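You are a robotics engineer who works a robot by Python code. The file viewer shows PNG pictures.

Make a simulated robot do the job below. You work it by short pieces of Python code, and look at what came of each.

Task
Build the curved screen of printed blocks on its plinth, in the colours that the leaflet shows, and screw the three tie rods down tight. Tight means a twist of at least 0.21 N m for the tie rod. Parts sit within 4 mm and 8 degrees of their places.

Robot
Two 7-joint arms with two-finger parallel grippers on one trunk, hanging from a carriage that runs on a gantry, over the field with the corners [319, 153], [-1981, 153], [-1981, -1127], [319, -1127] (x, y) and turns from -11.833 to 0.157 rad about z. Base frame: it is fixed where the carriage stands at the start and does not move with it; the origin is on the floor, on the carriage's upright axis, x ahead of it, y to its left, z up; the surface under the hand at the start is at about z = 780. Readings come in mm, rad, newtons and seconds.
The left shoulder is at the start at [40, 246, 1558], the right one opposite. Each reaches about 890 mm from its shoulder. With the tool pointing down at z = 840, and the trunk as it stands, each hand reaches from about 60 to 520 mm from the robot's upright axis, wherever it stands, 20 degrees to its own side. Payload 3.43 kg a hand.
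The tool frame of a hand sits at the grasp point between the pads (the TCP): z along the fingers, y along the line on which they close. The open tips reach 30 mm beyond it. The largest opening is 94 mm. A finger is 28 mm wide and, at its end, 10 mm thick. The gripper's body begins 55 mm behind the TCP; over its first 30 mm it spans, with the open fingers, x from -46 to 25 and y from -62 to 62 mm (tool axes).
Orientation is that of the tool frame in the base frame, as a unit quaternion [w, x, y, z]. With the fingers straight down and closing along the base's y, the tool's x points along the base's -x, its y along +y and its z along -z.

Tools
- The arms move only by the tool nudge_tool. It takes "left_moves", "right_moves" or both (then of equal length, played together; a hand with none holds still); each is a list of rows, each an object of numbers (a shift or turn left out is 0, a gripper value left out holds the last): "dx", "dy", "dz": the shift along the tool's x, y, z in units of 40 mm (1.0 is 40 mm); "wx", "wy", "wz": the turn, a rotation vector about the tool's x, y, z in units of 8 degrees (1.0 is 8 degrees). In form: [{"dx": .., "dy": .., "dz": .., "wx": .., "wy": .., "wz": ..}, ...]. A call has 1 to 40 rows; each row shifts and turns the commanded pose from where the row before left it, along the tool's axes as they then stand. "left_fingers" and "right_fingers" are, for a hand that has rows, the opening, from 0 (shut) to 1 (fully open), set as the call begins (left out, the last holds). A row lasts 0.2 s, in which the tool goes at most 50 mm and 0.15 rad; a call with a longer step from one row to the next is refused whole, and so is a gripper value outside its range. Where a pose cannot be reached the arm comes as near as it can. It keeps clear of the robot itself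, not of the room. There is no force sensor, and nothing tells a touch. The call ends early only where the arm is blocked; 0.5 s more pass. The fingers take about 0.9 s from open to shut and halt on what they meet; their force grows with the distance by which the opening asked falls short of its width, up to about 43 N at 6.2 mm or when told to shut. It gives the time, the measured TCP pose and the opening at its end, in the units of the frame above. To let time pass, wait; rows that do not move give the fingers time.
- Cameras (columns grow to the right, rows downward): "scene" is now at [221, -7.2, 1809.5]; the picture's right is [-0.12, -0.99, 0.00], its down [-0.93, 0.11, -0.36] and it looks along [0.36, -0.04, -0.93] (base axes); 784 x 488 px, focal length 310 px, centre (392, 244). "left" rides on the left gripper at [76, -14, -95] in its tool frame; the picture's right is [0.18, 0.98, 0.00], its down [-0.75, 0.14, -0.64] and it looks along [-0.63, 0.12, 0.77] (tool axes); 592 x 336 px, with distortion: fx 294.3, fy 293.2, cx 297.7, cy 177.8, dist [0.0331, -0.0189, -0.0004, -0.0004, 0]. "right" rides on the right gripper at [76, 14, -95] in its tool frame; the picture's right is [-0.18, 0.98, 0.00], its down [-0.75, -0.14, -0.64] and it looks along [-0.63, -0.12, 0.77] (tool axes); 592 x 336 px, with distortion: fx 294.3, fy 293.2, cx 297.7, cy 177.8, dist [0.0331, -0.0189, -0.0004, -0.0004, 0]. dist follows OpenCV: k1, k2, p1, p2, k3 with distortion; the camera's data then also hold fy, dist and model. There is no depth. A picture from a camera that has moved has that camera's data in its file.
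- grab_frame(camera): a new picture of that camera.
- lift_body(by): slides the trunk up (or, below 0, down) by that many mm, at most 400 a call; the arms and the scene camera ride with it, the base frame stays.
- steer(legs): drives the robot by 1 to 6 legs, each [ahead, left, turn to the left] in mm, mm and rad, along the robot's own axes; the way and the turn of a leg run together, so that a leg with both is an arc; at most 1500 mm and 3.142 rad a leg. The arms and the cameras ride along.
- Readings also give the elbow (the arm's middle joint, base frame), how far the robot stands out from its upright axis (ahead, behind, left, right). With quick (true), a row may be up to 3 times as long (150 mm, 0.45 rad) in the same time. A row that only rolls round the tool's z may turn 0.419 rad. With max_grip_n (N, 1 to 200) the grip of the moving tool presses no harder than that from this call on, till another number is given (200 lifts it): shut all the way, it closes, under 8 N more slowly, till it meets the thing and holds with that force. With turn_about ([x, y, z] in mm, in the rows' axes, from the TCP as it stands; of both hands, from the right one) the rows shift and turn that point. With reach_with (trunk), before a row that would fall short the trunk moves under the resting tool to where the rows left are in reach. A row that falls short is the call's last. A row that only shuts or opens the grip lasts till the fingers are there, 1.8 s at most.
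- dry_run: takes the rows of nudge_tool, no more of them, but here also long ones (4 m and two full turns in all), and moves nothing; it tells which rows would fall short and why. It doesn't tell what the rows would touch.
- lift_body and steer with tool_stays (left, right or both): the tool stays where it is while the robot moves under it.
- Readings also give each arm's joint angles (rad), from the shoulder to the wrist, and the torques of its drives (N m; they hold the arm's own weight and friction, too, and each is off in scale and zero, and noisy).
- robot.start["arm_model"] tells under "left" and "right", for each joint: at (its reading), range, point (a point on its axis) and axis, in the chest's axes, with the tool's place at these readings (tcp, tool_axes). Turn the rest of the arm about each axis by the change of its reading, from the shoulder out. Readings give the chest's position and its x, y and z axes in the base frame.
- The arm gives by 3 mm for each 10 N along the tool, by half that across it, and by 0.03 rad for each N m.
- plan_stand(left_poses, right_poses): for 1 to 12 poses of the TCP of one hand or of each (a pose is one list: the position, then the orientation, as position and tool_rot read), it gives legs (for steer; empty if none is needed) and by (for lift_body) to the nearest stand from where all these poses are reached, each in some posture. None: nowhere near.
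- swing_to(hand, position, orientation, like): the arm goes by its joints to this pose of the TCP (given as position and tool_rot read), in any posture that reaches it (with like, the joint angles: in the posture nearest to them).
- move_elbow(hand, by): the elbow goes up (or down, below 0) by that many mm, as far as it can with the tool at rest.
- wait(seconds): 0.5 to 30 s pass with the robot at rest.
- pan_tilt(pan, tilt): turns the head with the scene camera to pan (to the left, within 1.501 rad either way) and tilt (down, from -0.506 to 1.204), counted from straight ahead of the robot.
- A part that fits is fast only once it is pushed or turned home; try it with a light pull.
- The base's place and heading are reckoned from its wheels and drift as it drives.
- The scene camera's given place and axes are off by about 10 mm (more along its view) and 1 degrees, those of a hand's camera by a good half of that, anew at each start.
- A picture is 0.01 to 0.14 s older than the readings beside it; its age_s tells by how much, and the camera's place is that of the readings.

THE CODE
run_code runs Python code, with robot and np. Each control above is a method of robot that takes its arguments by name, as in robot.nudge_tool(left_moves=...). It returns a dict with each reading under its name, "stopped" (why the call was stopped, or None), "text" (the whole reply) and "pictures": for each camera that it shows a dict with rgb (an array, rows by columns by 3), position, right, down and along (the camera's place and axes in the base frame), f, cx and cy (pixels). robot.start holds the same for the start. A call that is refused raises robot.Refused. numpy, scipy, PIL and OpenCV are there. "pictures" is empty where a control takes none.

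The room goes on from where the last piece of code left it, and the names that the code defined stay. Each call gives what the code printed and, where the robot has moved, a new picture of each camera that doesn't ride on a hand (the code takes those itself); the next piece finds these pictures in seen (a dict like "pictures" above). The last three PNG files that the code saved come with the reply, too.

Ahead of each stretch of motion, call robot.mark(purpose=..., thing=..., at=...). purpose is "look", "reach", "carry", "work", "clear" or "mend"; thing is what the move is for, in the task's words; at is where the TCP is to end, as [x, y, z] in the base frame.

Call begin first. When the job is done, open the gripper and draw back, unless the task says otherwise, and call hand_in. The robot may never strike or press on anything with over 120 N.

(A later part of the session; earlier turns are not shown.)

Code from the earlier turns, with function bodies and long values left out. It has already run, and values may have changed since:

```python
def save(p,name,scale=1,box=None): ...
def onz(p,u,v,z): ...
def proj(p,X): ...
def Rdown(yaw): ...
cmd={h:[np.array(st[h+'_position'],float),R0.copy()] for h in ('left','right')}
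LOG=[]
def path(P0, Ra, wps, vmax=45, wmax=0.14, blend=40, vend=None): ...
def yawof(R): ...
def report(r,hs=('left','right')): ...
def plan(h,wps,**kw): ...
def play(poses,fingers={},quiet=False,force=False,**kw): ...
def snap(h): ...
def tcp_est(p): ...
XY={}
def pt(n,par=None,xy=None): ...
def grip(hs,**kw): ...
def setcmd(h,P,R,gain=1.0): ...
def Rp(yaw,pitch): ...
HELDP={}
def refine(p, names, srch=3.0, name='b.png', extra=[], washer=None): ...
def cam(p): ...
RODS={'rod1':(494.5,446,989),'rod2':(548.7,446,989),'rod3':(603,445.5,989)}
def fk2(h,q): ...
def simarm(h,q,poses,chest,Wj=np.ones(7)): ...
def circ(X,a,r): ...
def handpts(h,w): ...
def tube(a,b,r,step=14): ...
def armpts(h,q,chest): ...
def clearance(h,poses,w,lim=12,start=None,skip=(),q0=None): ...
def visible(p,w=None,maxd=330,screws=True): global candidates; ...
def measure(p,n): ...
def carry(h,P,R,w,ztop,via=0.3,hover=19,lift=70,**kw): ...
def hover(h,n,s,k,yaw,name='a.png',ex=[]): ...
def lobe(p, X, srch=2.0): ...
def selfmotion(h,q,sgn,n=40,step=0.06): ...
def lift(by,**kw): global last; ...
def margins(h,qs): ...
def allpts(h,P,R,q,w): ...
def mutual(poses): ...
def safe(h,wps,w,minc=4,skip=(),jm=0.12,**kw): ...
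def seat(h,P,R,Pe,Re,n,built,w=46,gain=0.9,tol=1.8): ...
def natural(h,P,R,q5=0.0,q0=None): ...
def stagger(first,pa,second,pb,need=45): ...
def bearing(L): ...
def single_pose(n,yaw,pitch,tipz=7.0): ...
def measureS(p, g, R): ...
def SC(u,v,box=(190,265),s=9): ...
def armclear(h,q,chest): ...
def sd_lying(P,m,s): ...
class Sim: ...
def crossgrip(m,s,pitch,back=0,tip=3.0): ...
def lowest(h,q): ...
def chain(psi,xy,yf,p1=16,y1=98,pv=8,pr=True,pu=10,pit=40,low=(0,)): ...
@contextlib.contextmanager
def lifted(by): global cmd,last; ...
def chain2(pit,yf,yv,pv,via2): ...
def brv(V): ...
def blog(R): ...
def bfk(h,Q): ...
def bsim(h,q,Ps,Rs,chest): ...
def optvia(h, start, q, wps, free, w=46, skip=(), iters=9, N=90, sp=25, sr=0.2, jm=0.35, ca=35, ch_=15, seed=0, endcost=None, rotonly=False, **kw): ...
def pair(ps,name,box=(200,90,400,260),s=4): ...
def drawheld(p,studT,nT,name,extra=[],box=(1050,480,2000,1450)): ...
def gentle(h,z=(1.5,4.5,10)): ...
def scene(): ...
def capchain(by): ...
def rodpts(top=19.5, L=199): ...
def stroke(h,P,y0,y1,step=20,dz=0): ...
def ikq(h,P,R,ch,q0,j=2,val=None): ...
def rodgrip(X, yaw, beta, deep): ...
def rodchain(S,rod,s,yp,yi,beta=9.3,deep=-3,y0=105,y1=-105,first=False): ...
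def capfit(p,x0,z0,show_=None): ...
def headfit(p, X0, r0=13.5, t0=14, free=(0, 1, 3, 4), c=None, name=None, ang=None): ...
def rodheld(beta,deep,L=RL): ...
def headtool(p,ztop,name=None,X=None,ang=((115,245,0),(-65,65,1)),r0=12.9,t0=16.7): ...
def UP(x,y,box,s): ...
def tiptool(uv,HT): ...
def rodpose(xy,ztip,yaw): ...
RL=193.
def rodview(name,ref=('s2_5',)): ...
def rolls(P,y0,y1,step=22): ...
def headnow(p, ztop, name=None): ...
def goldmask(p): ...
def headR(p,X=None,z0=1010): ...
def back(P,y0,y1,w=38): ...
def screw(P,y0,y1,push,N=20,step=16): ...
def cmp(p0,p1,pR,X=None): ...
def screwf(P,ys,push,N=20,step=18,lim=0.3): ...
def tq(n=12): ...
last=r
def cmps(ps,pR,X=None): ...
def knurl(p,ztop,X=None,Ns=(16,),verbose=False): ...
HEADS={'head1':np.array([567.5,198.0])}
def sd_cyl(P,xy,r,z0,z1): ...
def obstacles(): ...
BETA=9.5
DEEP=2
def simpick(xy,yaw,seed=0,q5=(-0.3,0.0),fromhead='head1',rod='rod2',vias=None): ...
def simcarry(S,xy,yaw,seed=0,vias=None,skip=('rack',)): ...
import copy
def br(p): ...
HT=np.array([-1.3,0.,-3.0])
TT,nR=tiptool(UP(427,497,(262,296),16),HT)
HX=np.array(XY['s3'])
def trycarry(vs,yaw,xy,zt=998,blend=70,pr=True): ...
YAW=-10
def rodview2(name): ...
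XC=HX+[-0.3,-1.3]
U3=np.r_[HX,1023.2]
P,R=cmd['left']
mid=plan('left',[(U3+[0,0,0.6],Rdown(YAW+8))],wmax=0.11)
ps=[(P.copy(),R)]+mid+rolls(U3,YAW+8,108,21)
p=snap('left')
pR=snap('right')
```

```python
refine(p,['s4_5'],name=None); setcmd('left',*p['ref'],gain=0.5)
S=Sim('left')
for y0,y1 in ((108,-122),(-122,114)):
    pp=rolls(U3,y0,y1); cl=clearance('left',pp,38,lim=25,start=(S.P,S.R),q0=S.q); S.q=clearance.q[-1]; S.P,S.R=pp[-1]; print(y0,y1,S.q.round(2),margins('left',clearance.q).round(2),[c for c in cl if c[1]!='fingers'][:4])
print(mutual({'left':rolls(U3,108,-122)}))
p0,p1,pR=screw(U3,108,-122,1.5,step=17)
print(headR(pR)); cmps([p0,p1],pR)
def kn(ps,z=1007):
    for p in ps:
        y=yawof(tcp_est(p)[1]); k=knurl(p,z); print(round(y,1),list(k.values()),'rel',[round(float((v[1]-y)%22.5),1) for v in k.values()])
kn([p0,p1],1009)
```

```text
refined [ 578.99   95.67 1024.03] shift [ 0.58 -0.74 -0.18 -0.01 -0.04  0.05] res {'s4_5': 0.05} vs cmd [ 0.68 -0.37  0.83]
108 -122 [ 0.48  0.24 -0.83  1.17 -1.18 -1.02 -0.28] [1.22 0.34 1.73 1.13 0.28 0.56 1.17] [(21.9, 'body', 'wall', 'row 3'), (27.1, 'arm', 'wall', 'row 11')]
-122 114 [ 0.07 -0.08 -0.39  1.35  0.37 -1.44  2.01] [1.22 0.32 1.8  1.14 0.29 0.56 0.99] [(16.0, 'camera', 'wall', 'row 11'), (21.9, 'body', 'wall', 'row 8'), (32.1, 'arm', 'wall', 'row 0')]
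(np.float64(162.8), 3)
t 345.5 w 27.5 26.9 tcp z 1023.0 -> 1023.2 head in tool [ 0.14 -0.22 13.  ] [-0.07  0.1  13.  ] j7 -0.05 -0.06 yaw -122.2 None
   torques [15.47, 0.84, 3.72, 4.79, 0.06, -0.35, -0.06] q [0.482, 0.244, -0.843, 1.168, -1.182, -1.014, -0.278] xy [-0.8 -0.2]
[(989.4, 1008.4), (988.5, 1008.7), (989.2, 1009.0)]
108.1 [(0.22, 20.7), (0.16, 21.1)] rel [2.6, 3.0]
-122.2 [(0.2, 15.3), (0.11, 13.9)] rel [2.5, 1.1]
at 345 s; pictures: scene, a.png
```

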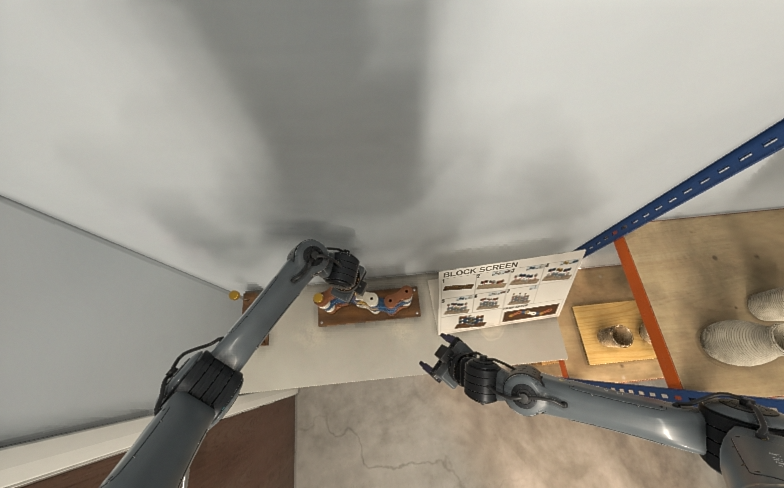

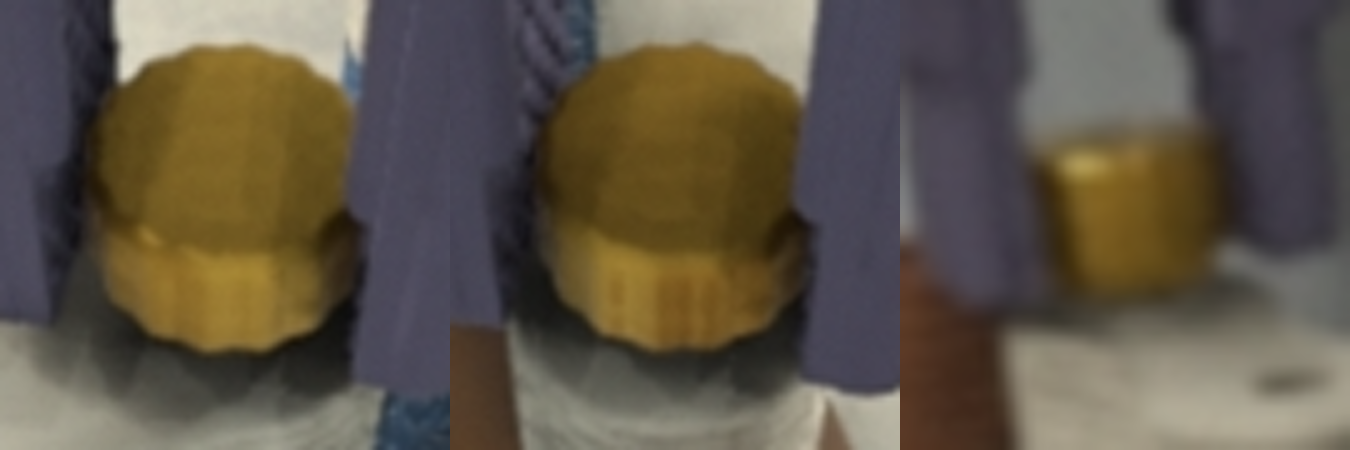

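```python
for i in range(2):
    back(U3,-122,110)
    p0,p1,pR=screw(U3,110,-122,1.2,step=18)
    print(headR(pR)); kn([p0,p1],1008)
    if last['left_joint torques'][6]<-0.2 or last['stopped']: break
cmps([p0,p1],pR)
```

```text
t 353.8 w 27.2 27.1 tcp z 1023.0 -> 1021.9 head in tool [ 0.8  -0.07 13.  ] [ 0.57  0.19 13.  ] j7 -0.09 -0.1 yaw -122.4 None
   torques [15.1, 1.8, 4.11, 5.46, -0.34, -0.6, -0.1] q [0.492, 0.251, -0.867, 1.168, -1.18, -0.993, -0.264] xy [-1.1 -0.5]
[(989.1, 1007.8), (988.5, 1008.5), (989.0, 1008.0)]
110.0 [(0.23, 16.2), (0.22, 14.0)] rel [18.7, 16.5]
-122.4 [(0.18, 7.3), (0.16, 6.9)] rel [17.2, 16.8]
t 362.1 w 27.0 27.4 tcp z 1023.1 -> 1022.4 head in tool [ 0.36 -0.04 13.  ] [ 0.17  0.07 13.  ] j7 -0.04 -0.09 yaw -122.4 None
   torques [15.43, 1.23, 3.95, 5.49, -0.11, -0.41, -0.09] q [0.501, 0.251, -0.878, 1.162, -1.185, -0.986, -0.253] xy [-1.6  0.1]
[(988.5, 1007.0), (987.7, 1007.5), (988.1, 1007.4)]
109.5 [(0.24, 7.0), (0.16, 7.5)] rel [10.0, 10.5]
-122.4 [(0.23, 22.0), (0.12, 21.8)] rel [9.4, 9.2]
at 362 s; pictures: scene, a.png
```

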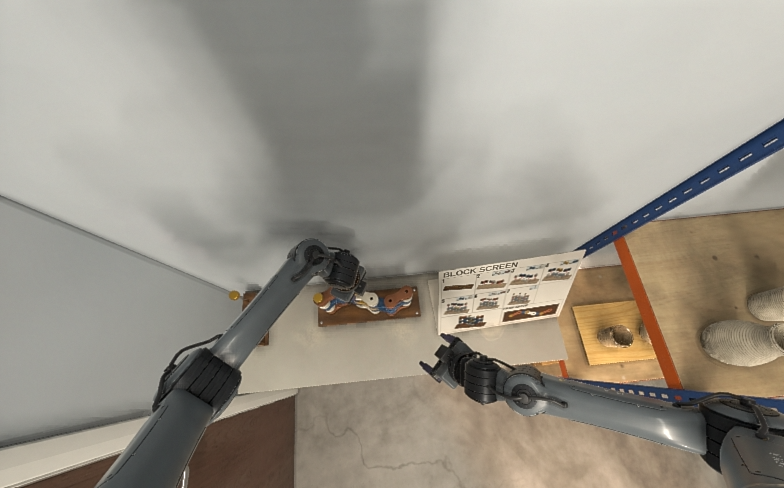

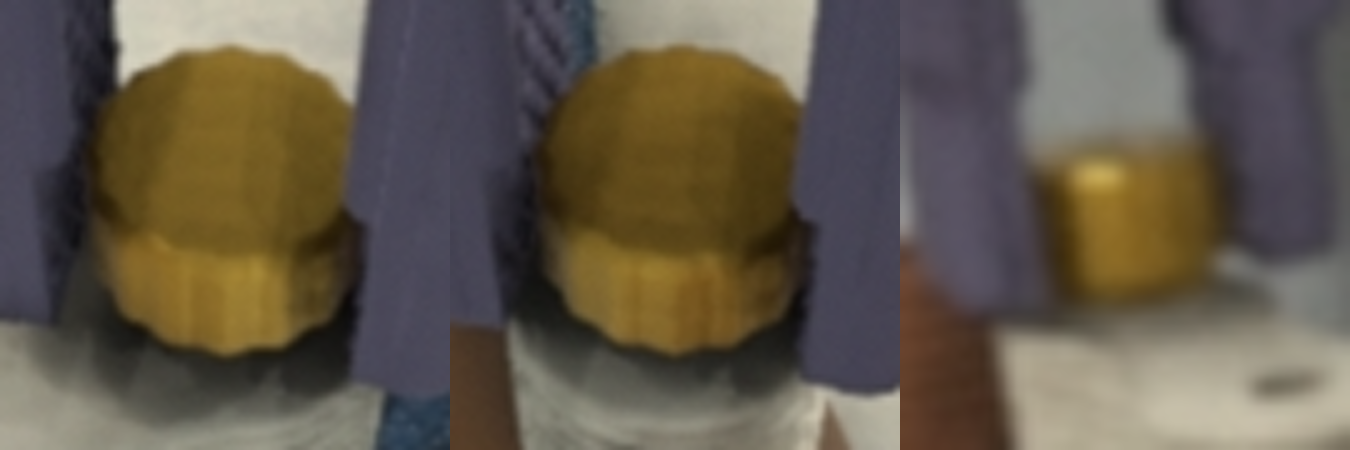

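```python
def relph(p,z):
    y=yawof(tcp_est(p)[1]); k=knurl(p,z); return np.angle(sum(v[0]*np.exp(2j*np.pi*(v[1]-y)/22.5) for v in k.values()))*22.5/2/np.pi
for i in range(3):
    Pz=U3-[0,0,0.3*(i+1)]
    back(Pz,-122,110)
    p0,p1,pR=screw(Pz,110,-122,1.0,step=18)
    sl=(relph(p1,1006)-relph(p0,1006)+11.25)%22.5-11.25
    print(headR(pR),'slip',round(sl,1))
    if last['left_joint torques'][6]<-0.19 or abs(sl)>3.5 or last['stopped']: break
cmps([p0,p1],pR)
```

```text
t 370.6 w 26.9 26.9 tcp z 1023.3 -> 1022.9 head in tool [ 1.28 -0.15 13.  ] [ 0.97 -0.1  13.  ] j7 -0.06 -0.08 yaw -122.5 None
   torques [15.33, 1.02, 3.72, 5.28, 0.21, -0.25, -0.08] q [0.503, 0.253, -0.883, 1.162, -1.185, -0.981, -0.251] xy [-1.2  0.1]
[(988.0, 1006.1), (987.4, 1006.8), (987.7, 1006.8)] slip -0.7
t 379.1 w 26.7 27.0 tcp z 1023.3 -> 1022.3 head in tool [ 1.24 -0.2  13.  ] [ 1.  -0.1 13. ] j7 -0.05 -0.1 yaw -122.2 None
   torques [16.62, 1.09, 4.45, 5.87, 0.41, -0.37, -0.1] q [0.513, 0.257, -0.902, 1.161, -1.183, -0.969, -0.236] xy [-0.8  0.5]
[(987.6, 1005.8), (987.1, 1006.5), (987.5, 1006.2)] slip -1.7
t 387.3 w 26.9 26.5 tcp z 1023.0 -> 1022.1 head in tool [ 1.18 -0.3  13.  ] [ 0.92 -0.1  13.  ] j7 -0.08 0.0 yaw -122.4 None
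   torques [16.86, -0.59, 4.42, 5.64, 0.08, -0.09, 0.0] q [0.522, 0.258, -0.918, 1.157, -1.18, -0.958, -0.232] xy [0.3 1. ]
[(987.0, 1005.2), (986.3, 1005.6), (986.9, 1005.4)] slip -1.3
at 387 s; pictures: scene, a.png
```

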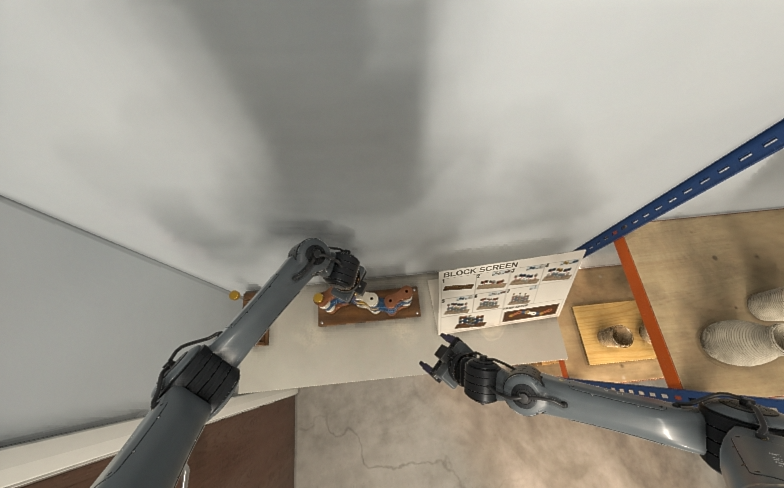

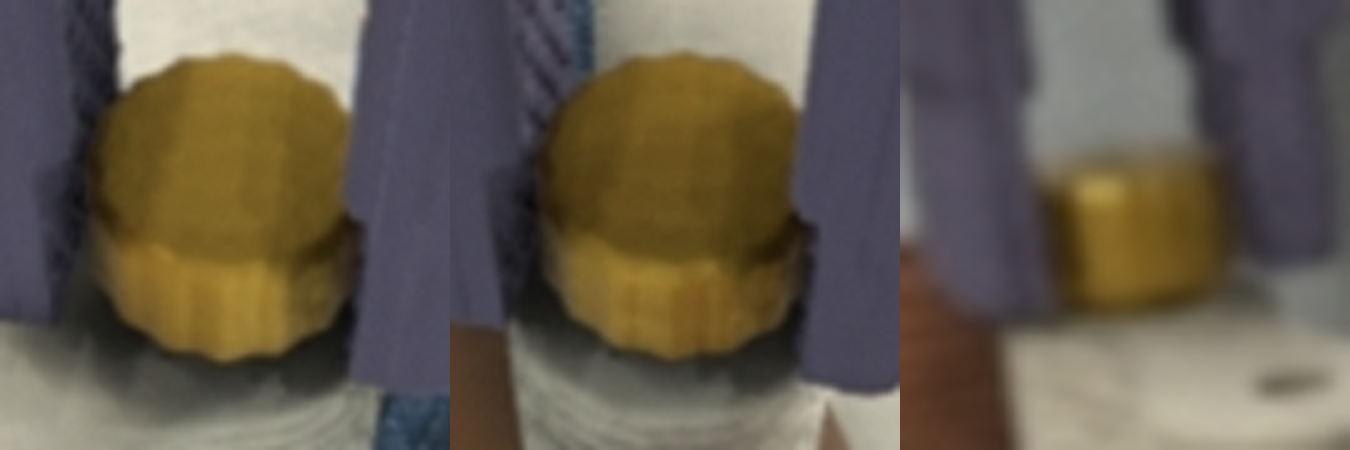

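```python
Pz=U3-[0,0,1.5]
robot.mark(purpose='work',thing='tie rod 2: tighten',at=Pz.round(1).tolist())
back(Pz,-122,110)
ps,pR=screwf(Pz,[110,20,-25,-70,-122],0.3,N=200,step=14,lim=0.34)
print(headR(pR)); cmps(ps,pR); kn(ps,1005)
```

```text
closed 26.2 j7 -0.1
 to 20 t 394.4 w 26.2 torques [12.12, -3.39, -0.96, 9.15, -0.52, -0.6, -0.29] yaw 20.1 z 1021.3 None
 to -25 t 395.7 w 26.8 torques [13.22, -2.32, 1.18, 8.86, -0.51, -0.01, -0.46] yaw -25.0 z 1022.3 None
[(980.0, 986.0), (980.0, 985.6), (980.0, 987.0)]
109.3 [(0.25, 21.0), (0.13, 20.3)] rel [1.7, 1.0]
20.1 [(0.23, 22.2), (0.26, 9.6)] rel [2.1, 12.0]
-24.9 [(0.15, 12.3), (0.32, 13.6)] rel [14.7, 16.0]
at 396 s; pictures: scene, a.png
```

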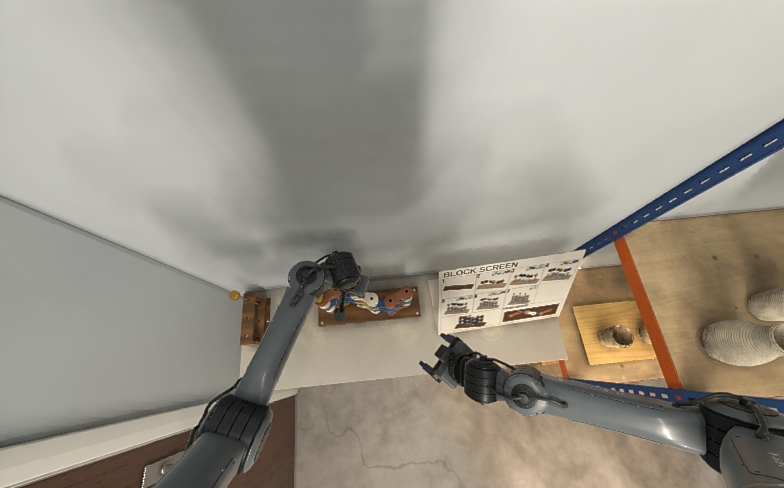

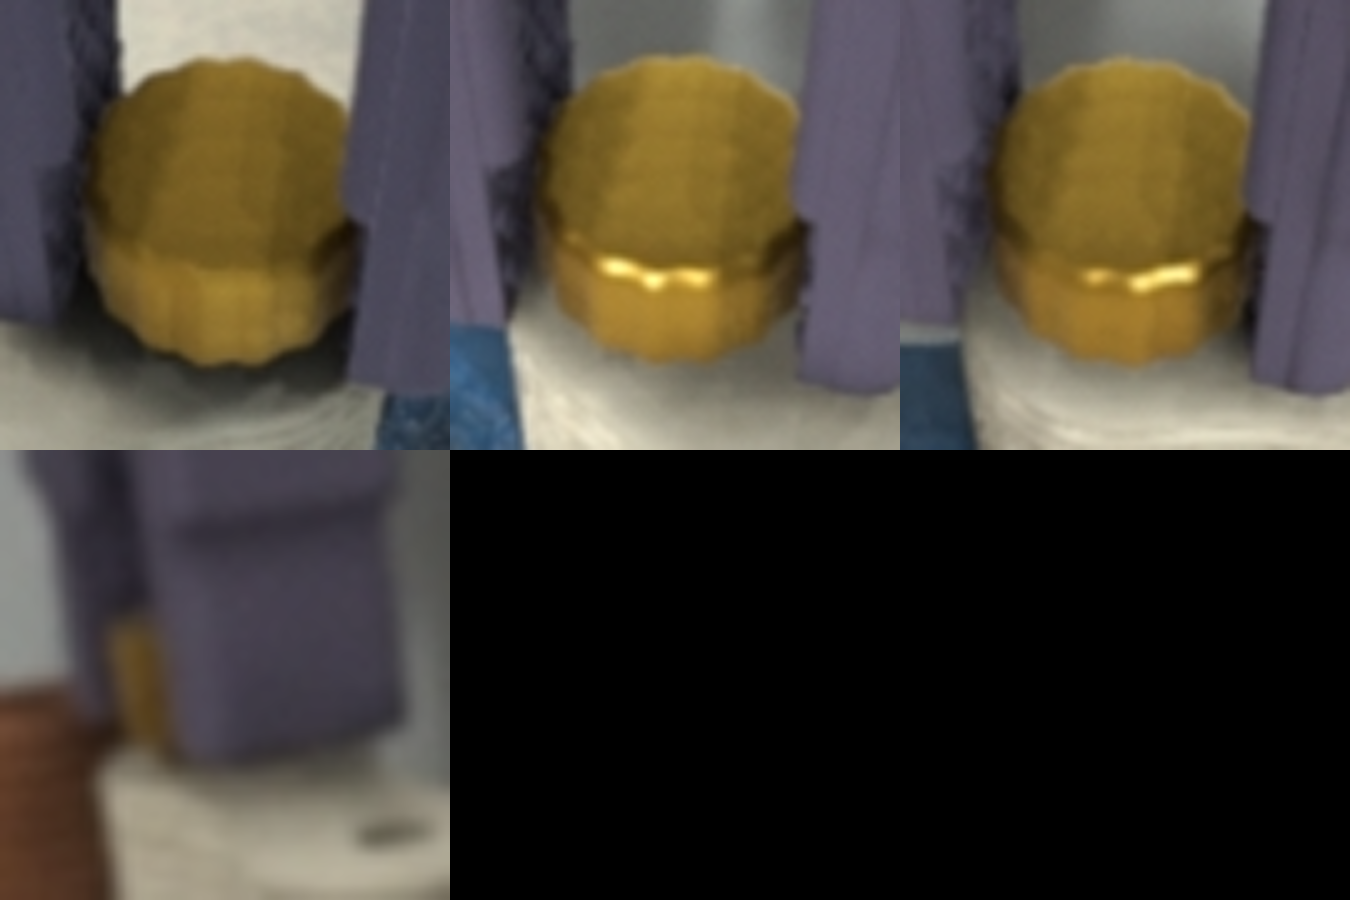

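```python
HEADS['head2']=np.array(HX)
res={}
for yaw in (10,22):
    S0,A,W,G=simpick((603.4,445.8),yaw,fromhead='head2',rod='rod3',q5=(-0.3,-0.1))
    S0.go('lift',[(G[0]+[0,0,126],G[1])],27,skip=('rod3',)); res[yaw]=(S0,A,W,G)
```

```text
opt cost 25.1 margin 0.36 arm 14 handviol 0.0 len 8.3 [([573.0, 288.0, 1061.0], 7, [0.04, 0.07])]
hover      10 [ 0.05  0.34  0.3   1.31 -0.88 -1.14  0.73] m 0.37 j5 [(9.4, 'fingers', 'head2', 'row 0'), (11.0, 'fingers', 'cW', 'row 0'), (11.2, 'fingers', 'cL', 'row 0')]
down       2 [ 0.12  0.38  0.12  1.05 -0.64 -0.95  0.61] m 0.71 j5 []
lift       4 [ 0.14  0.22  0.52  1.42 -1.2  -1.38  0.84] m 0.27 j5 []
opt cost 23.0 margin 0.35 arm 14 handviol 0.0 len 8.3 [([577.0, 289.0, 1061.0], 7, [-0.03, 0.09])]
hover      10 [ 0.04  0.32  0.29  1.33 -0.8  -1.18  0.88] m 0.36 j5 [(9.4, 'fingers', 'head2', 'row 0'), (11.0, 'fingers', 'cW', 'row 0'), (11.1, 'fingers', 'cL', 'row 0')]
down       2 [ 0.12  0.37  0.11  1.07 -0.59 -0.99  0.78] m 0.75 j2 [(11.4, 'body', 'wall', 'row 1')]
lift       4 [ 0.12  0.2   0.51  1.45 -1.07 -1.42  0.94] m 0.39 j5 [(11.4, 'body', 'wall', 'row 0')]
at 396 s; pictures: none, as the robot has not moved
```

```python
X5=np.array(XY['s5'])
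for yaw in (10,22):
    S0,A,W,G=res[yaw]; print(yaw,clearance('left',A,46,lim=40)[:9])
HT_,TT_,nR_=HT,TT,nR
def carry5(S0,yaw,v,pr=True):
    S=copy.deepcopy(S0); HELDP['left']=rodheld(BETA,3.5,RL); r3=RODS.pop('rod3')
    try:
        Pe,Re=rodpose(X5,997.5,yaw); st=(S.P.copy(),S.R.copy()); q0=S.q.copy()
        ps=S.go('carry',v+[(Pe,Re)],27,blend=80,pr=pr); print('    ',clearance('left',ps,27,lim=22,start=st,q0=q0)[:5])
    finally: HELDP.pop('left'); RODS['rod3']=r3
    S.go('feed',[rodpose(X5,835,yaw)],27); U=np.r_[X5,1023.2]; S.go('unlean',[(U,Rdown(yaw+8))],38)
    for y0,y1 in ((yaw+8,135),(135,-150),(-150,135),(135,-170)):
        pp=rolls(U,y0,y1); cl=clearance('left',pp,38,lim=25,start=(S.P,S.R),q0=S.q); S.q=clearance.q[-1]; S.P,S.R=pp[-1]; print('   ',y0,y1,S.q.round(2),margins('left',clearance.q).round(2),[c for c in cl if c[1]!='fingers'][:4])
    return ps
for yaw in (10,22):
    carry5(res[yaw][0],-25,[(np.array((535,290,1160.)),Rp(8,12)),(np.array((500,70,1188.)),Rp(-15,12))])
```

```text
10 [(9.4, 'fingers', 'head2', 'row 0'), (11.0, 'fingers', 'cW', 'row 0'), (11.2, 'fingers', 'cL', 'row 0'), (19.0, 'fingers', 'head1', 'row 2'), (21.6, 'fingers', 'rod3', 'row 9'), (25.7, 'body', 'wall', 'row 0'), (31.0, 'arm', 'wall', 'row 3'), (36.1, 'arm', 'wallL', 'row 9'), (39.5, 'fingers', 'bLF', 'row 0')]
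22 [(9.4, 'fingers', 'head2', 'row 0'), (11.0, 'fingers', 'cW', 'row 0'), (11.1, 'fingers', 'cL', 'row 0'), (18.7, 'fingers', 'head1', 'row 2'), (20.9, 'body', 'wall', 'row 9'), (21.9, 'fingers', 'rod3', 'row 9'), (35.7, 'arm', 'wall', 'row 2'), (39.4, 'fingers', 'bLF', 'row 0'), (39.9, 'fingers', 'bRR', 'row 0')]
carry      13 [ 0.02 -0.39 -0.15  1.72 -1.45 -1.91  1.11] m 0.00 j5 [(9.3, 'held', 'cM', 'row 12')]
     [(9.3, 'held', 'cM', 'row 12'), (14.3, 'held', 'cW', 'row 10'), (17.8, 'held', 'rack', 'row 0'), (18.2, 'held', 'cL', 'row 6'), (21.6, 'body', 'wall', 'row 0')]
feed       6 [ 0.39  0.19 -1.03  1.34 -0.8  -1.11  1.35] m 0.01 j5 [(4.2, 'fingers', 'cM', 'row 5')]
unlean     2 [ 0.37  0.04 -0.79  1.15 -1.02 -1.24  1.45] m 0.44 j2 [(4.8, 'fingers', 'cM', 'row 1'), (7.7, 'fingers', 'cW', 'row 0')]
    -17 135 [ 0.09 -0.1  -0.63  1.3   0.17 -1.43  2.82] [1.24 0.31 1.83 1.14 0.5  0.57 0.18] []
    135 -150 [ 0.79  0.1  -1.49  1.11 -1.14 -0.67 -0.23] [1.25 0.32 1.08 1.06 0.3  0.57 0.29] [(31.2, 'arm', 'wall', 'row 13')]
    -150 135 [ 0.09 -0.09 -0.63  1.31  0.14 -1.43  2.85] [1.25 0.31 1.14 1.06 0.3  0.57 0.15] [(31.8, 'arm', 'wall', 'row 0')]
    135 -170 [ 0.85  0.1  -1.6   1.12 -1.12 -0.59 -0.5 ] [1.25 0.32 0.96 1.06 0.3  0.57 0.27] [(30.9, 'arm', 'wall', 'row 13')]
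carry      13 [ 0.02 -0.39 -0.15  1.72 -1.45 -1.91  1.11] m 0.00 j5 [(9.3, 'held', 'cM', 'row 12')]
     [(9.3, 'held', 'cM', 'row 12'), (14.3, 'held', 'cW', 'row 10'), (14.8, 'body', 'wall', 'row 0'), (17.8, 'held', 'rack', 'row 0'), (18.2, 'held', 'cL', 'row 6')]
feed       6 [ 0.39  0.19 -1.03  1.34 -0.8  -1.11  1.35] m 0.01 j5 [(4.2, 'fingers', 'cM', 'row 5')]
unlean     2 [ 0.37  0.04 -0.79  1.15 -1.02 -1.24  1.45] m 0.44 j2 [(4.8, 'fingers', 'cM', 'row 1'), (7.7, 'fingers', 'cW', 'row 0')]
    -17 135 [ 0.09 -0.1  -0.63  1.3   0.17 -1.43  2.83] [1.24 0.31 1.83 1.14 0.5  0.57 0.18] []
    135 -150 [ 0.79  0.1  -1.49  1.11 -1.14 -0.67 -0.23] [1.25 0.32 1.08 1.06 0.3  0.57 0.29] [(31.2, 'arm', 'wall', 'row 13')]
    -150 135 [ 0.09 -0.09 -0.63  1.31  0.14 -1.43  2.85] [1.25 0.31 1.14 1.06 0.3  0.57 0.15] [(31.8, 'arm', 'wall', 'row 0')]
    135 -170 [ 0.85  0.1  -1.6   1.12 -1.12 -0.59 -0.5 ] [1.25 0.32 0.96 1.06 0.3  0.57 0.27] [(30.9, 'arm', 'wall', 'row 13')]
at 396 s; pictures: none, as the robot has not moved
```

```python
ch=np.array(last['chest position'])
print('now',np.round(last['left_joint angles'],2),lowest('left',np.array(last['left_joint angles'])))
def carryonly(S0,yaw,v,zt=997.5):
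    S=copy.deepcopy(S0); Pe,Re=rodpose(X5,zt,yaw); ps=path(S.P,S.R,v+[(Pe,Re)],blend=80); qs=simarm('left',S.q,ps,ch); return margins('left',qs).round(2),qs[-1].round(2)
V5=lambda y:[(np.array((535,290,1160.)),Rp(8,12)),(np.array((500,70,1188.)),Rp(y+10,12))]
for yaw in (10,22):
    S0,A,W,(Pg,Rg,Ph)=res[yaw]; qh=simarm('left',last['left_joint angles'],A,ch)[-1]; qg=simarm('left',qh,path(Ph,Rg,[(Pg,Rg)]),ch)[-1]
    for nm,q,P in (('hover',qh,Ph),('grip',qg,Pg),('lifted',S0.q,S0.P)):
        ql,dz=lowest('left',q); S=copy.deepcopy(S0); S.q=simarm('left',ql,path(P,Rg,([(Pg,Rg)] if nm=='hover' else [])+[(Pg+[0,0,126.01],Rg)],blend=0.1),ch)[-1]
        print(yaw,nm,ql.round(2),round(dz,1),'lifted',S.q.round(2))
        for y in (-45,-30,-10): print('     ',y,*carryonly(S,y,V5(y)))
```

```text
now [ 0.22  0.1  -0.44  1.26 -0.87 -1.34  0.83] (array([ 0.07, -0.03, -0.38,  1.36,  0.01, -1.44, -0.07]), np.float64(-11.568085898625043))
10 hover [ 0.08  0.02  0.53  1.4  -0.14 -1.33 -0.22] -20.3 lifted [ 0.1   0.    0.54  1.57 -0.15 -1.5  -0.21]
      -45 [0.86 0.31 2.06 0.38 1.14 0.28 2.81] [-0.01 -0.1  -0.5   1.86 -0.33 -1.73  0.02]
      -30 [0.87 0.32 1.98 0.38 1.23 0.28 2.68] [ 0.02 -0.03 -0.59  1.86 -0.23 -1.73  0.29]
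      -10 [0.87 0.32 1.87 0.38 1.32 0.25 2.31] [ 0.08  0.03 -0.7   1.85 -0.12 -1.75  0.64]
10 grip [ 0.15  0.07  0.5   1.13 -0.1  -1.13 -0.24] -22.3 lifted [ 0.1   0.    0.54  1.57 -0.13 -1.5  -0.23]
      -45 [0.86 0.31 2.06 0.38 1.17 0.28 2.79] [-0.01 -0.09 -0.51  1.86 -0.3  -1.73  0.01]
      -30 [0.87 0.32 1.97 0.38 1.26 0.28 2.69] [ 0.03 -0.03 -0.59  1.86 -0.21 -1.73  0.27]
      -10 [0.87 0.32 1.86 0.38 1.34 0.25 2.32] [ 0.09  0.03 -0.71  1.85 -0.1  -1.75  0.63]
10 lifted [ 0.1   0.    0.53  1.57 -0.1  -1.5  -0.26] -14.5 lifted [ 0.1   0.    0.53  1.57 -0.1  -1.5  -0.26]
      -45 [0.86 0.32 2.05 0.38 1.2  0.28 2.76] [-0.01 -0.08 -0.52  1.86 -0.27 -1.73 -0.01]
      -30 [0.87 0.32 1.96 0.38 1.29 0.28 2.71] [ 0.03 -0.02 -0.6   1.86 -0.18 -1.73  0.25]
      -10 [0.87 0.32 1.85 0.38 1.37 0.25 2.34] [ 0.09  0.04 -0.72  1.85 -0.07 -1.75  0.61]
22 hover [ 0.07  0.02  0.47  1.41 -0.02 -1.32 -0.07] -17.9 lifted [ 0.08  0.03  0.47  1.58 -0.02 -1.5  -0.07]
      -45 [0.86 0.31 2.06 0.38 1.18 0.28 2.93] [-0.01 -0.09 -0.51  1.86 -0.29 -1.73 -0.  ]
      -30 [0.87 0.35 1.97 0.38 1.27 0.28 2.7 ] [ 0.03 -0.03 -0.6   1.86 -0.2  -1.73  0.26]
      -10 [0.87 0.35 1.86 0.38 1.38 0.25 2.33] [ 0.09  0.04 -0.71  1.85 -0.08 -1.75  0.62]
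22 grip [ 0.15  0.07  0.46  1.13 -0.01 -1.13 -0.07] -20.7 lifted [ 0.08  0.03  0.47  1.57 -0.02 -1.5  -0.07]
      -45 [0.86 0.31 2.06 0.38 1.18 0.28 2.93] [-0.01 -0.09 -0.51  1.86 -0.29 -1.73 -0.  ]
      -30 [0.87 0.35 1.97 0.38 1.27 0.28 2.7 ] [ 0.03 -0.02 -0.6   1.86 -0.19 -1.73  0.26]
      -10 [0.87 0.35 1.85 0.38 1.39 0.25 2.33] [ 0.09  0.04 -0.71  1.85 -0.08 -1.75  0.62]
22 lifted [ 0.08  0.03  0.47  1.58 -0.01 -1.5  -0.08] -11.6 lifted [ 0.08  0.03  0.47  1.58 -0.01 -1.5  -0.08]
      -45 [0.86 0.32 2.05 0.38 1.19 0.28 2.92] [-0.01 -0.08 -0.51  1.86 -0.27 -1.73 -0.01]
      -30 [0.87 0.35 1.96 0.38 1.28 0.28 2.71] [ 0.03 -0.02 -0.6   1.86 -0.18 -1.73  0.26]
      -10 [0.87 0.35 1.85 0.38 1.4  0.25 2.34] [ 0.09  0.04 -0.71  1.85 -0.07 -1.75  0.61]
at 396 s; pictures: none, as the robot has not moved
```

```python
S0,A,W,(Pg,Rg,Ph)=res[10]
print(mutual({'left':A}))
robot.mark(purpose='reach',thing='tie rod 3',at=Pg.round(1).tolist())
r=play({'left':[tuple(cmd['left'])]+A},{'left':46})
q=np.array(r['left_joint angles']); ql,dz=lowest('left',q); ch=np.array(r['chest position']); print(ql.round(2),dz,armclear('left',ql,ch),armclear('left',(q+ql)/2,ch))
p=snap('left'); save(np.ascontiguousarray(p['rgb'][::-1,::-1]),'a.png',2)
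pR=snap('right'); print(headR(pR,HEADS['head1']),headR(pR,HEADS['head2'])); save(np.ascontiguousarray(pR['rgb'][::-1,::-1]),'b.png',6,(170,30,350,150))
```

```text
(np.float64(208.8), 0)
left pos [ 598.4  445.6 1039.5] d [ 4.75  1.52 -0.68] drot(deg) [ 0.15 -0.04 -0.66] yaw 9.3 w 45.8 elb [245.5, 366.3, 1311.8] q [0.07, 0.337, 0.29, 1.29, -0.869, -1.143, 0.709]
 t 399.4 chest [154.8, 0.8, 1624.6] stopped None
[ 0.1   0.02  0.52  1.39 -0.13 -1.32 -0.24] -20.22733558352138 (48.0, 'wall') (48.0, 'wall')
[(985.4, 1004.5), (984.7, 1004.9), (984.2, 1005.0)] [(987.0, 1005.0), (986.4, 1005.6), (986.5, 1005.6)]
at 399 s; pictures: scene, a.png, b.png
```

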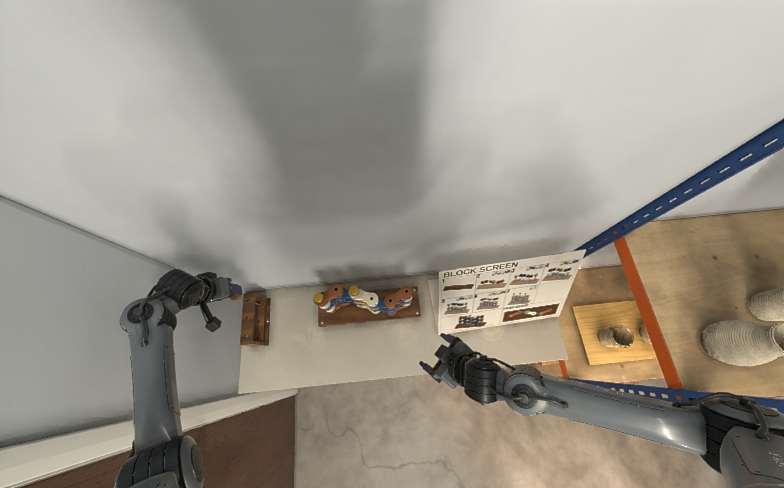

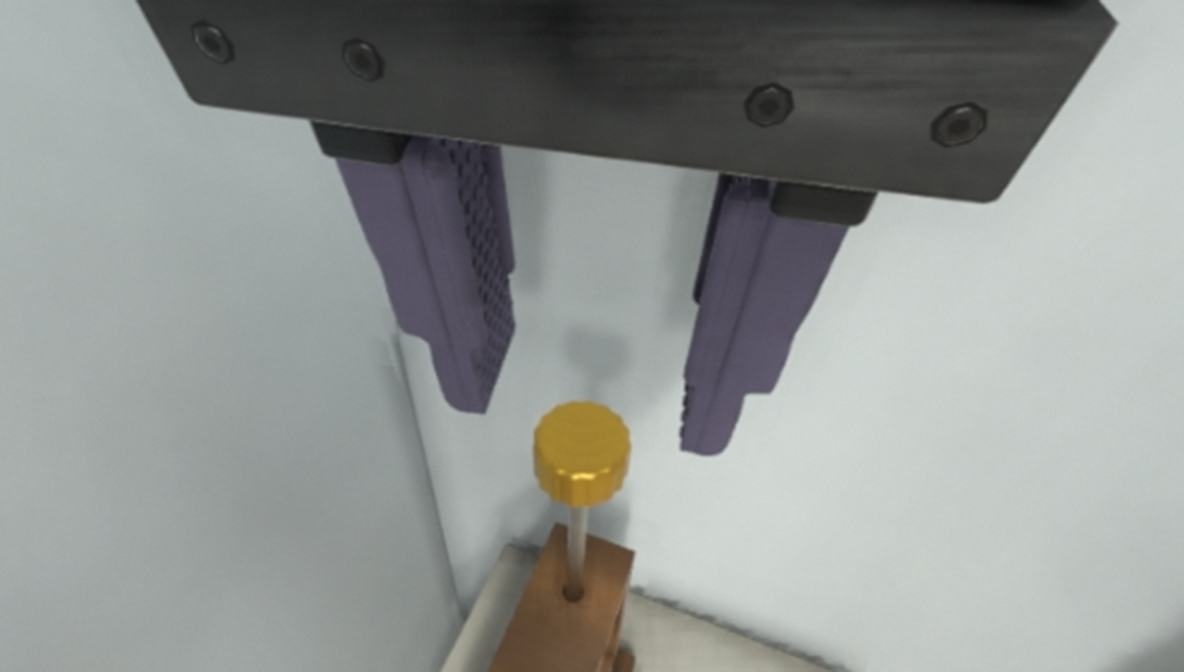

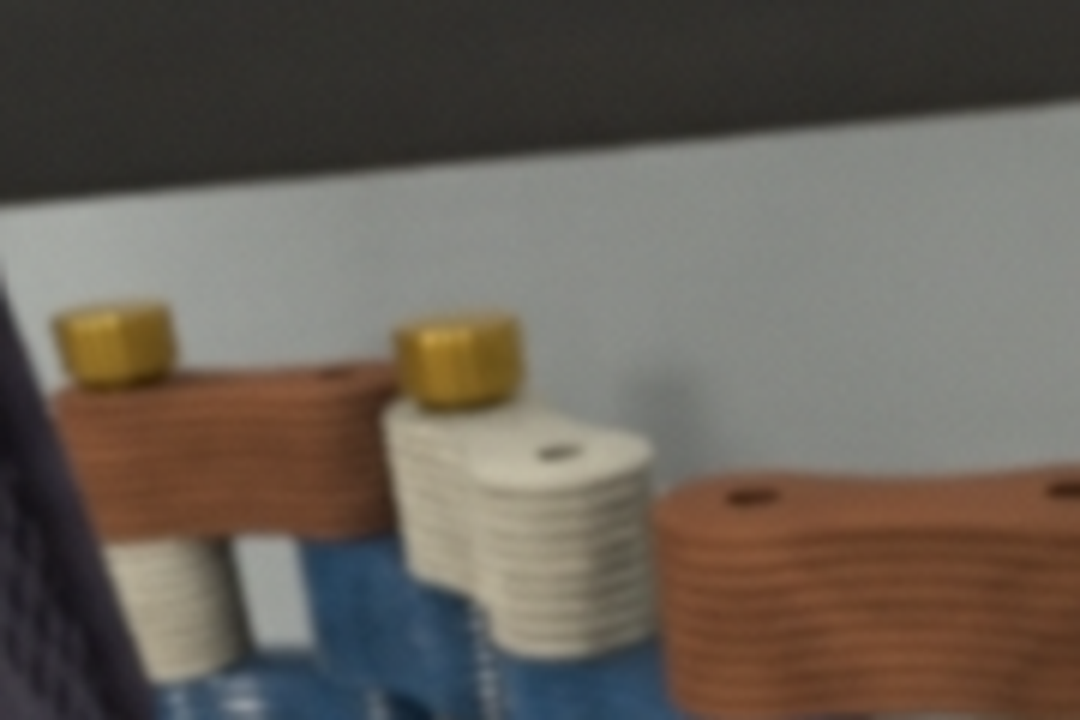

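```python
r=robot.move_elbow(hand='left',by=-20); last=r; LOG.append((r,{h:(cmd[h][0].copy(),cmd[h][1].copy()) for h in cmd})); report(r,['left'])
p=snap('left'); print(headtool(p,990.6,name='a.png',X=np.array([602.8,446.6])),tcp_est(p)[0],yawof(tcp_est(p)[1]))
save(np.ascontiguousarray(p['rgb'][::-1,::-1]),'b.png',7,(230,180,360,336))
```

```text
left pos [ 598.6  445.8 1039.8] d [ 4.95  1.72 -0.38] drot(deg) [ 0.15 -0.04 -0.66] yaw 9.3 w 45.8 elb [242.6, 317.0, 1294.1] q [0.07, 0.164, 0.452, 1.344, -0.586, -1.269, 0.283]
 t 400.5 chest [154.8, 0.9, 1624.6] stopped None
(array([604.5 , 447.59, 990.6 ,  12.9 ,  16.7 ]), array([ 3.9 ,  1.7 , 58.53]), np.float64(0.7)) [ 598.94  444.89 1040.66] 9.364621112971157
at 401 s; pictures: scene, a.png, b.png
```

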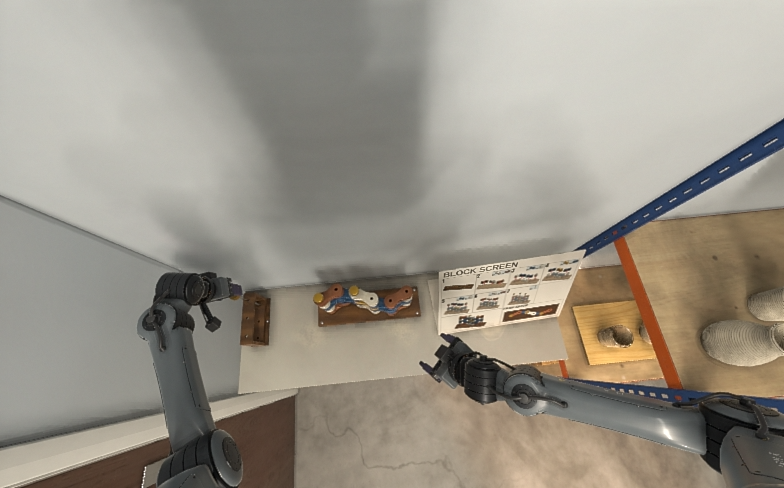

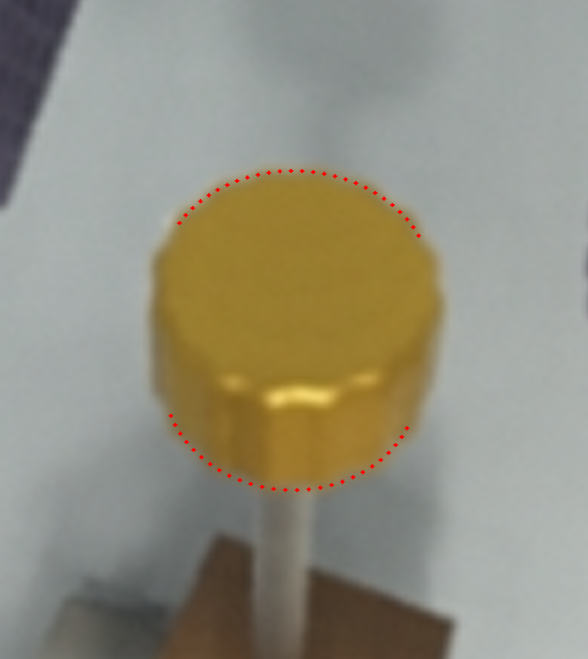

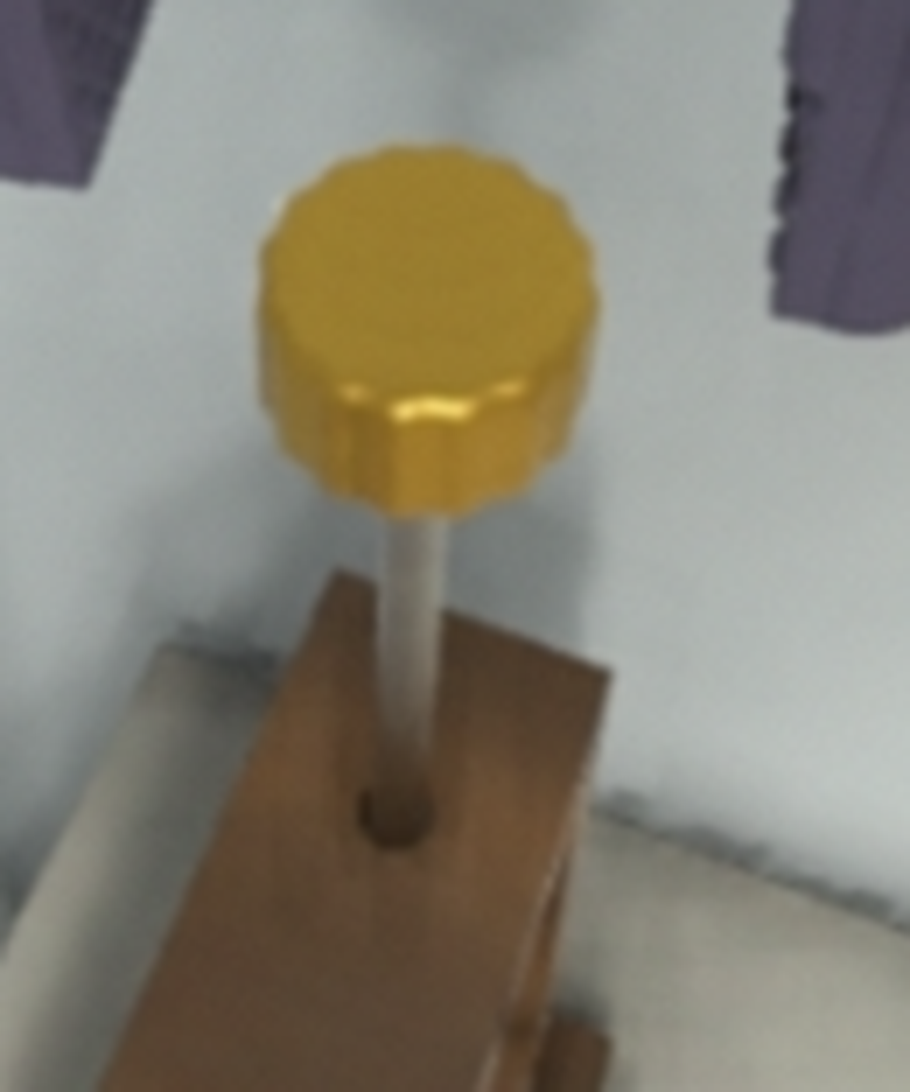

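```python
print('hole3',onz(cam(p),*UP(396,815,(230,180),7),892))
setcmd('left',*tcp_est(p))
Pg,Rg=rodgrip([604.3,447.6,981],10,BETA,DEEP); ch=np.array(last['chest position'])
S0=Sim('left'); S0.go('down',[(Pg,Rg)],46,skip=('rod3',)); S0.go('lift',[(Pg+[0,0,126],Rg)],27,skip=('rod3',))
for y in (-45,-30,-15,0):
    for v in (V5(y),[(np.array((535,290,1120.)),Rp(8,16)),(np.array((495,40,1170.)),Rp(y+10,16))]): print('     ',y,*carryonly(S0,y,v))
print(lowest('left',np.array(last['left_joint angles'])))
```

```text
hole3 [605.17 448.11 892.  ]
down       2 [ 0.12  0.24  0.32  1.09 -0.45 -1.07  0.25] m 0.61 j2 []
lift       4 [ 0.12  0.07  0.6   1.51 -0.72 -1.48  0.29] m 0.47 j2 []
      -45 [0.91 0.14 1.97 0.41 0.49 0.22 2.55] [-0.02 -0.26 -0.28  1.8  -0.97 -1.78  0.42]
      -45 [0.85 0.2  1.98 0.44 0.69 0.25 2.45] [-0.03 -0.2  -0.35  1.83 -0.78 -1.76  0.3 ]
      -30 [0.9  0.22 1.97 0.41 0.59 0.23 2.31] [-0.   -0.18 -0.37  1.81 -0.87 -1.77  0.68]
      -30 [0.85 0.29 1.98 0.44 0.74 0.26 2.27] [ 0.   -0.12 -0.46  1.84 -0.61 -1.75  0.52]
      -15 [0.91 0.25 1.97 0.41 0.69 0.22 2.03] [ 0.02 -0.13 -0.45  1.82 -0.78 -1.78  0.94]
      -15 [0.85 0.35 1.94 0.44 0.74 0.25 2.03] [ 0.04 -0.05 -0.56  1.84 -0.47 -1.76  0.75]
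      0 [0.91 0.25 1.97 0.41 0.72 0.2  1.78] [ 0.05 -0.09 -0.52  1.81 -0.69 -1.8   1.18]
      0 [0.85 0.36 1.83 0.44 0.74 0.23 1.81] [ 0.08 -0.01 -0.64  1.83 -0.35 -1.78  0.98]
(array([ 0.1 ,  0.03,  0.52,  1.39, -0.14, -1.32, -0.23]), np.float64(-4.8589162771833685))
at 401 s; pictures: none, as the robot has not moved
```

```python
ps=plan('left',[(Pg-30*Rg[:,2],Rg),(Pg,Rg)],vmax=25); print(clearance('left',ps,46,lim=20,skip=('rod3',)))
r=play({'left':ps})
p=snap('left'); print(headtool(p,990.6,name='a.png',X=np.array([604.5,447.6])),tcp_est(p)[0])
```

```text
[(17.6, 'body', 'wall', 'row 3')]
left pos [602.7 448.9 979.9] d [-1.93  1.24  0.87] drot(deg) [ 0.1  -0.05 -0.09] yaw 9.9 w 45.8 elb [259.6, 334.7, 1305.8] q [0.113, 0.236, 0.326, 1.093, -0.45, -1.068, 0.246]
 t 401.8 chest [154.8, 0.8, 1624.6] stopped None
(array([604.65, 448.16, 990.6 ,  12.9 ,  16.7 ]), array([-2.28, -1.07, -1.9 ]), np.float64(0.78)) [602.56 448.89 980.05]
at 402 s; pictures: scene, a.png
```

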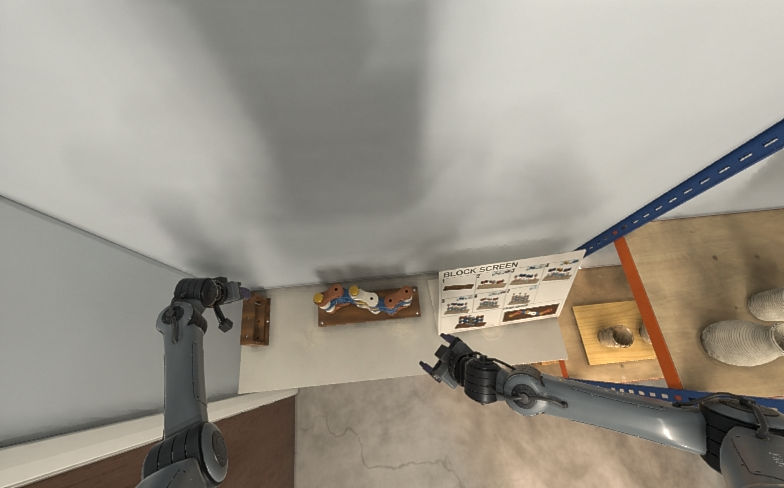

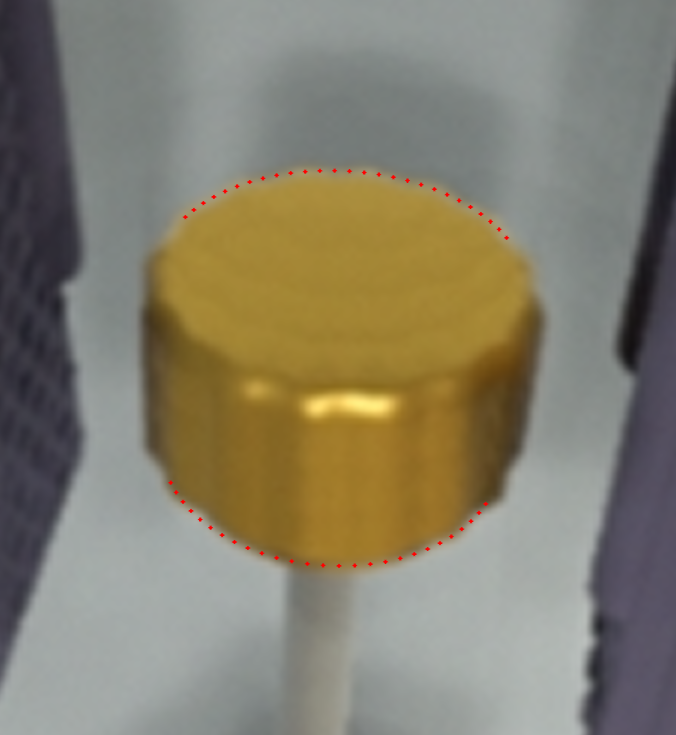

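```python
P,R=cmd['left']; P1=P+R@np.array([-1.5,-1.2,0.7])
r=play({'left':[(P1,R),(P1,R)]},{'left':0},force=True,quiet=True,max_grip_n=20); print(r['left_width'])
if r['left_width']>28.5: r=grip(['left'],quiet=True); print(r['left_width'])
robot.mark(purpose='carry',thing='tie rod 3',at=[541.0,-4.2,1024.0])
r=play({'left':gentle('left',(1.5,4.5,9))},force=True)
p=snap('left'); print(headtool(p,990.6+9,X=np.array([604.6,448.])),tcp_est(p)[0]); save(np.ascontiguousarray(p['rgb'][::-1,::-1]),'a.png',4,(180,60,420,336))
```

```text
27.5
left pos [603.1 447.6 986.9] d [-3.3   0.85 -0.68] drot(deg) [ 0.07 -0.17  0.49] yaw 10.5 w 26.9 elb [257.3, 334.6, 1302.6] q [0.106, 0.227, 0.337, 1.127, -0.459, -1.094, 0.258]
 t 404.3 chest [154.8, 0.7, 1624.6] stopped None
(array([602.85, 447.08, 999.6 ,  12.9 ,  16.7 ]), array([-0.65,  0.3 , -3.73]), np.float64(0.72)) [602.89 446.78 987.52]
at 404 s; pictures: scene, a.png
```

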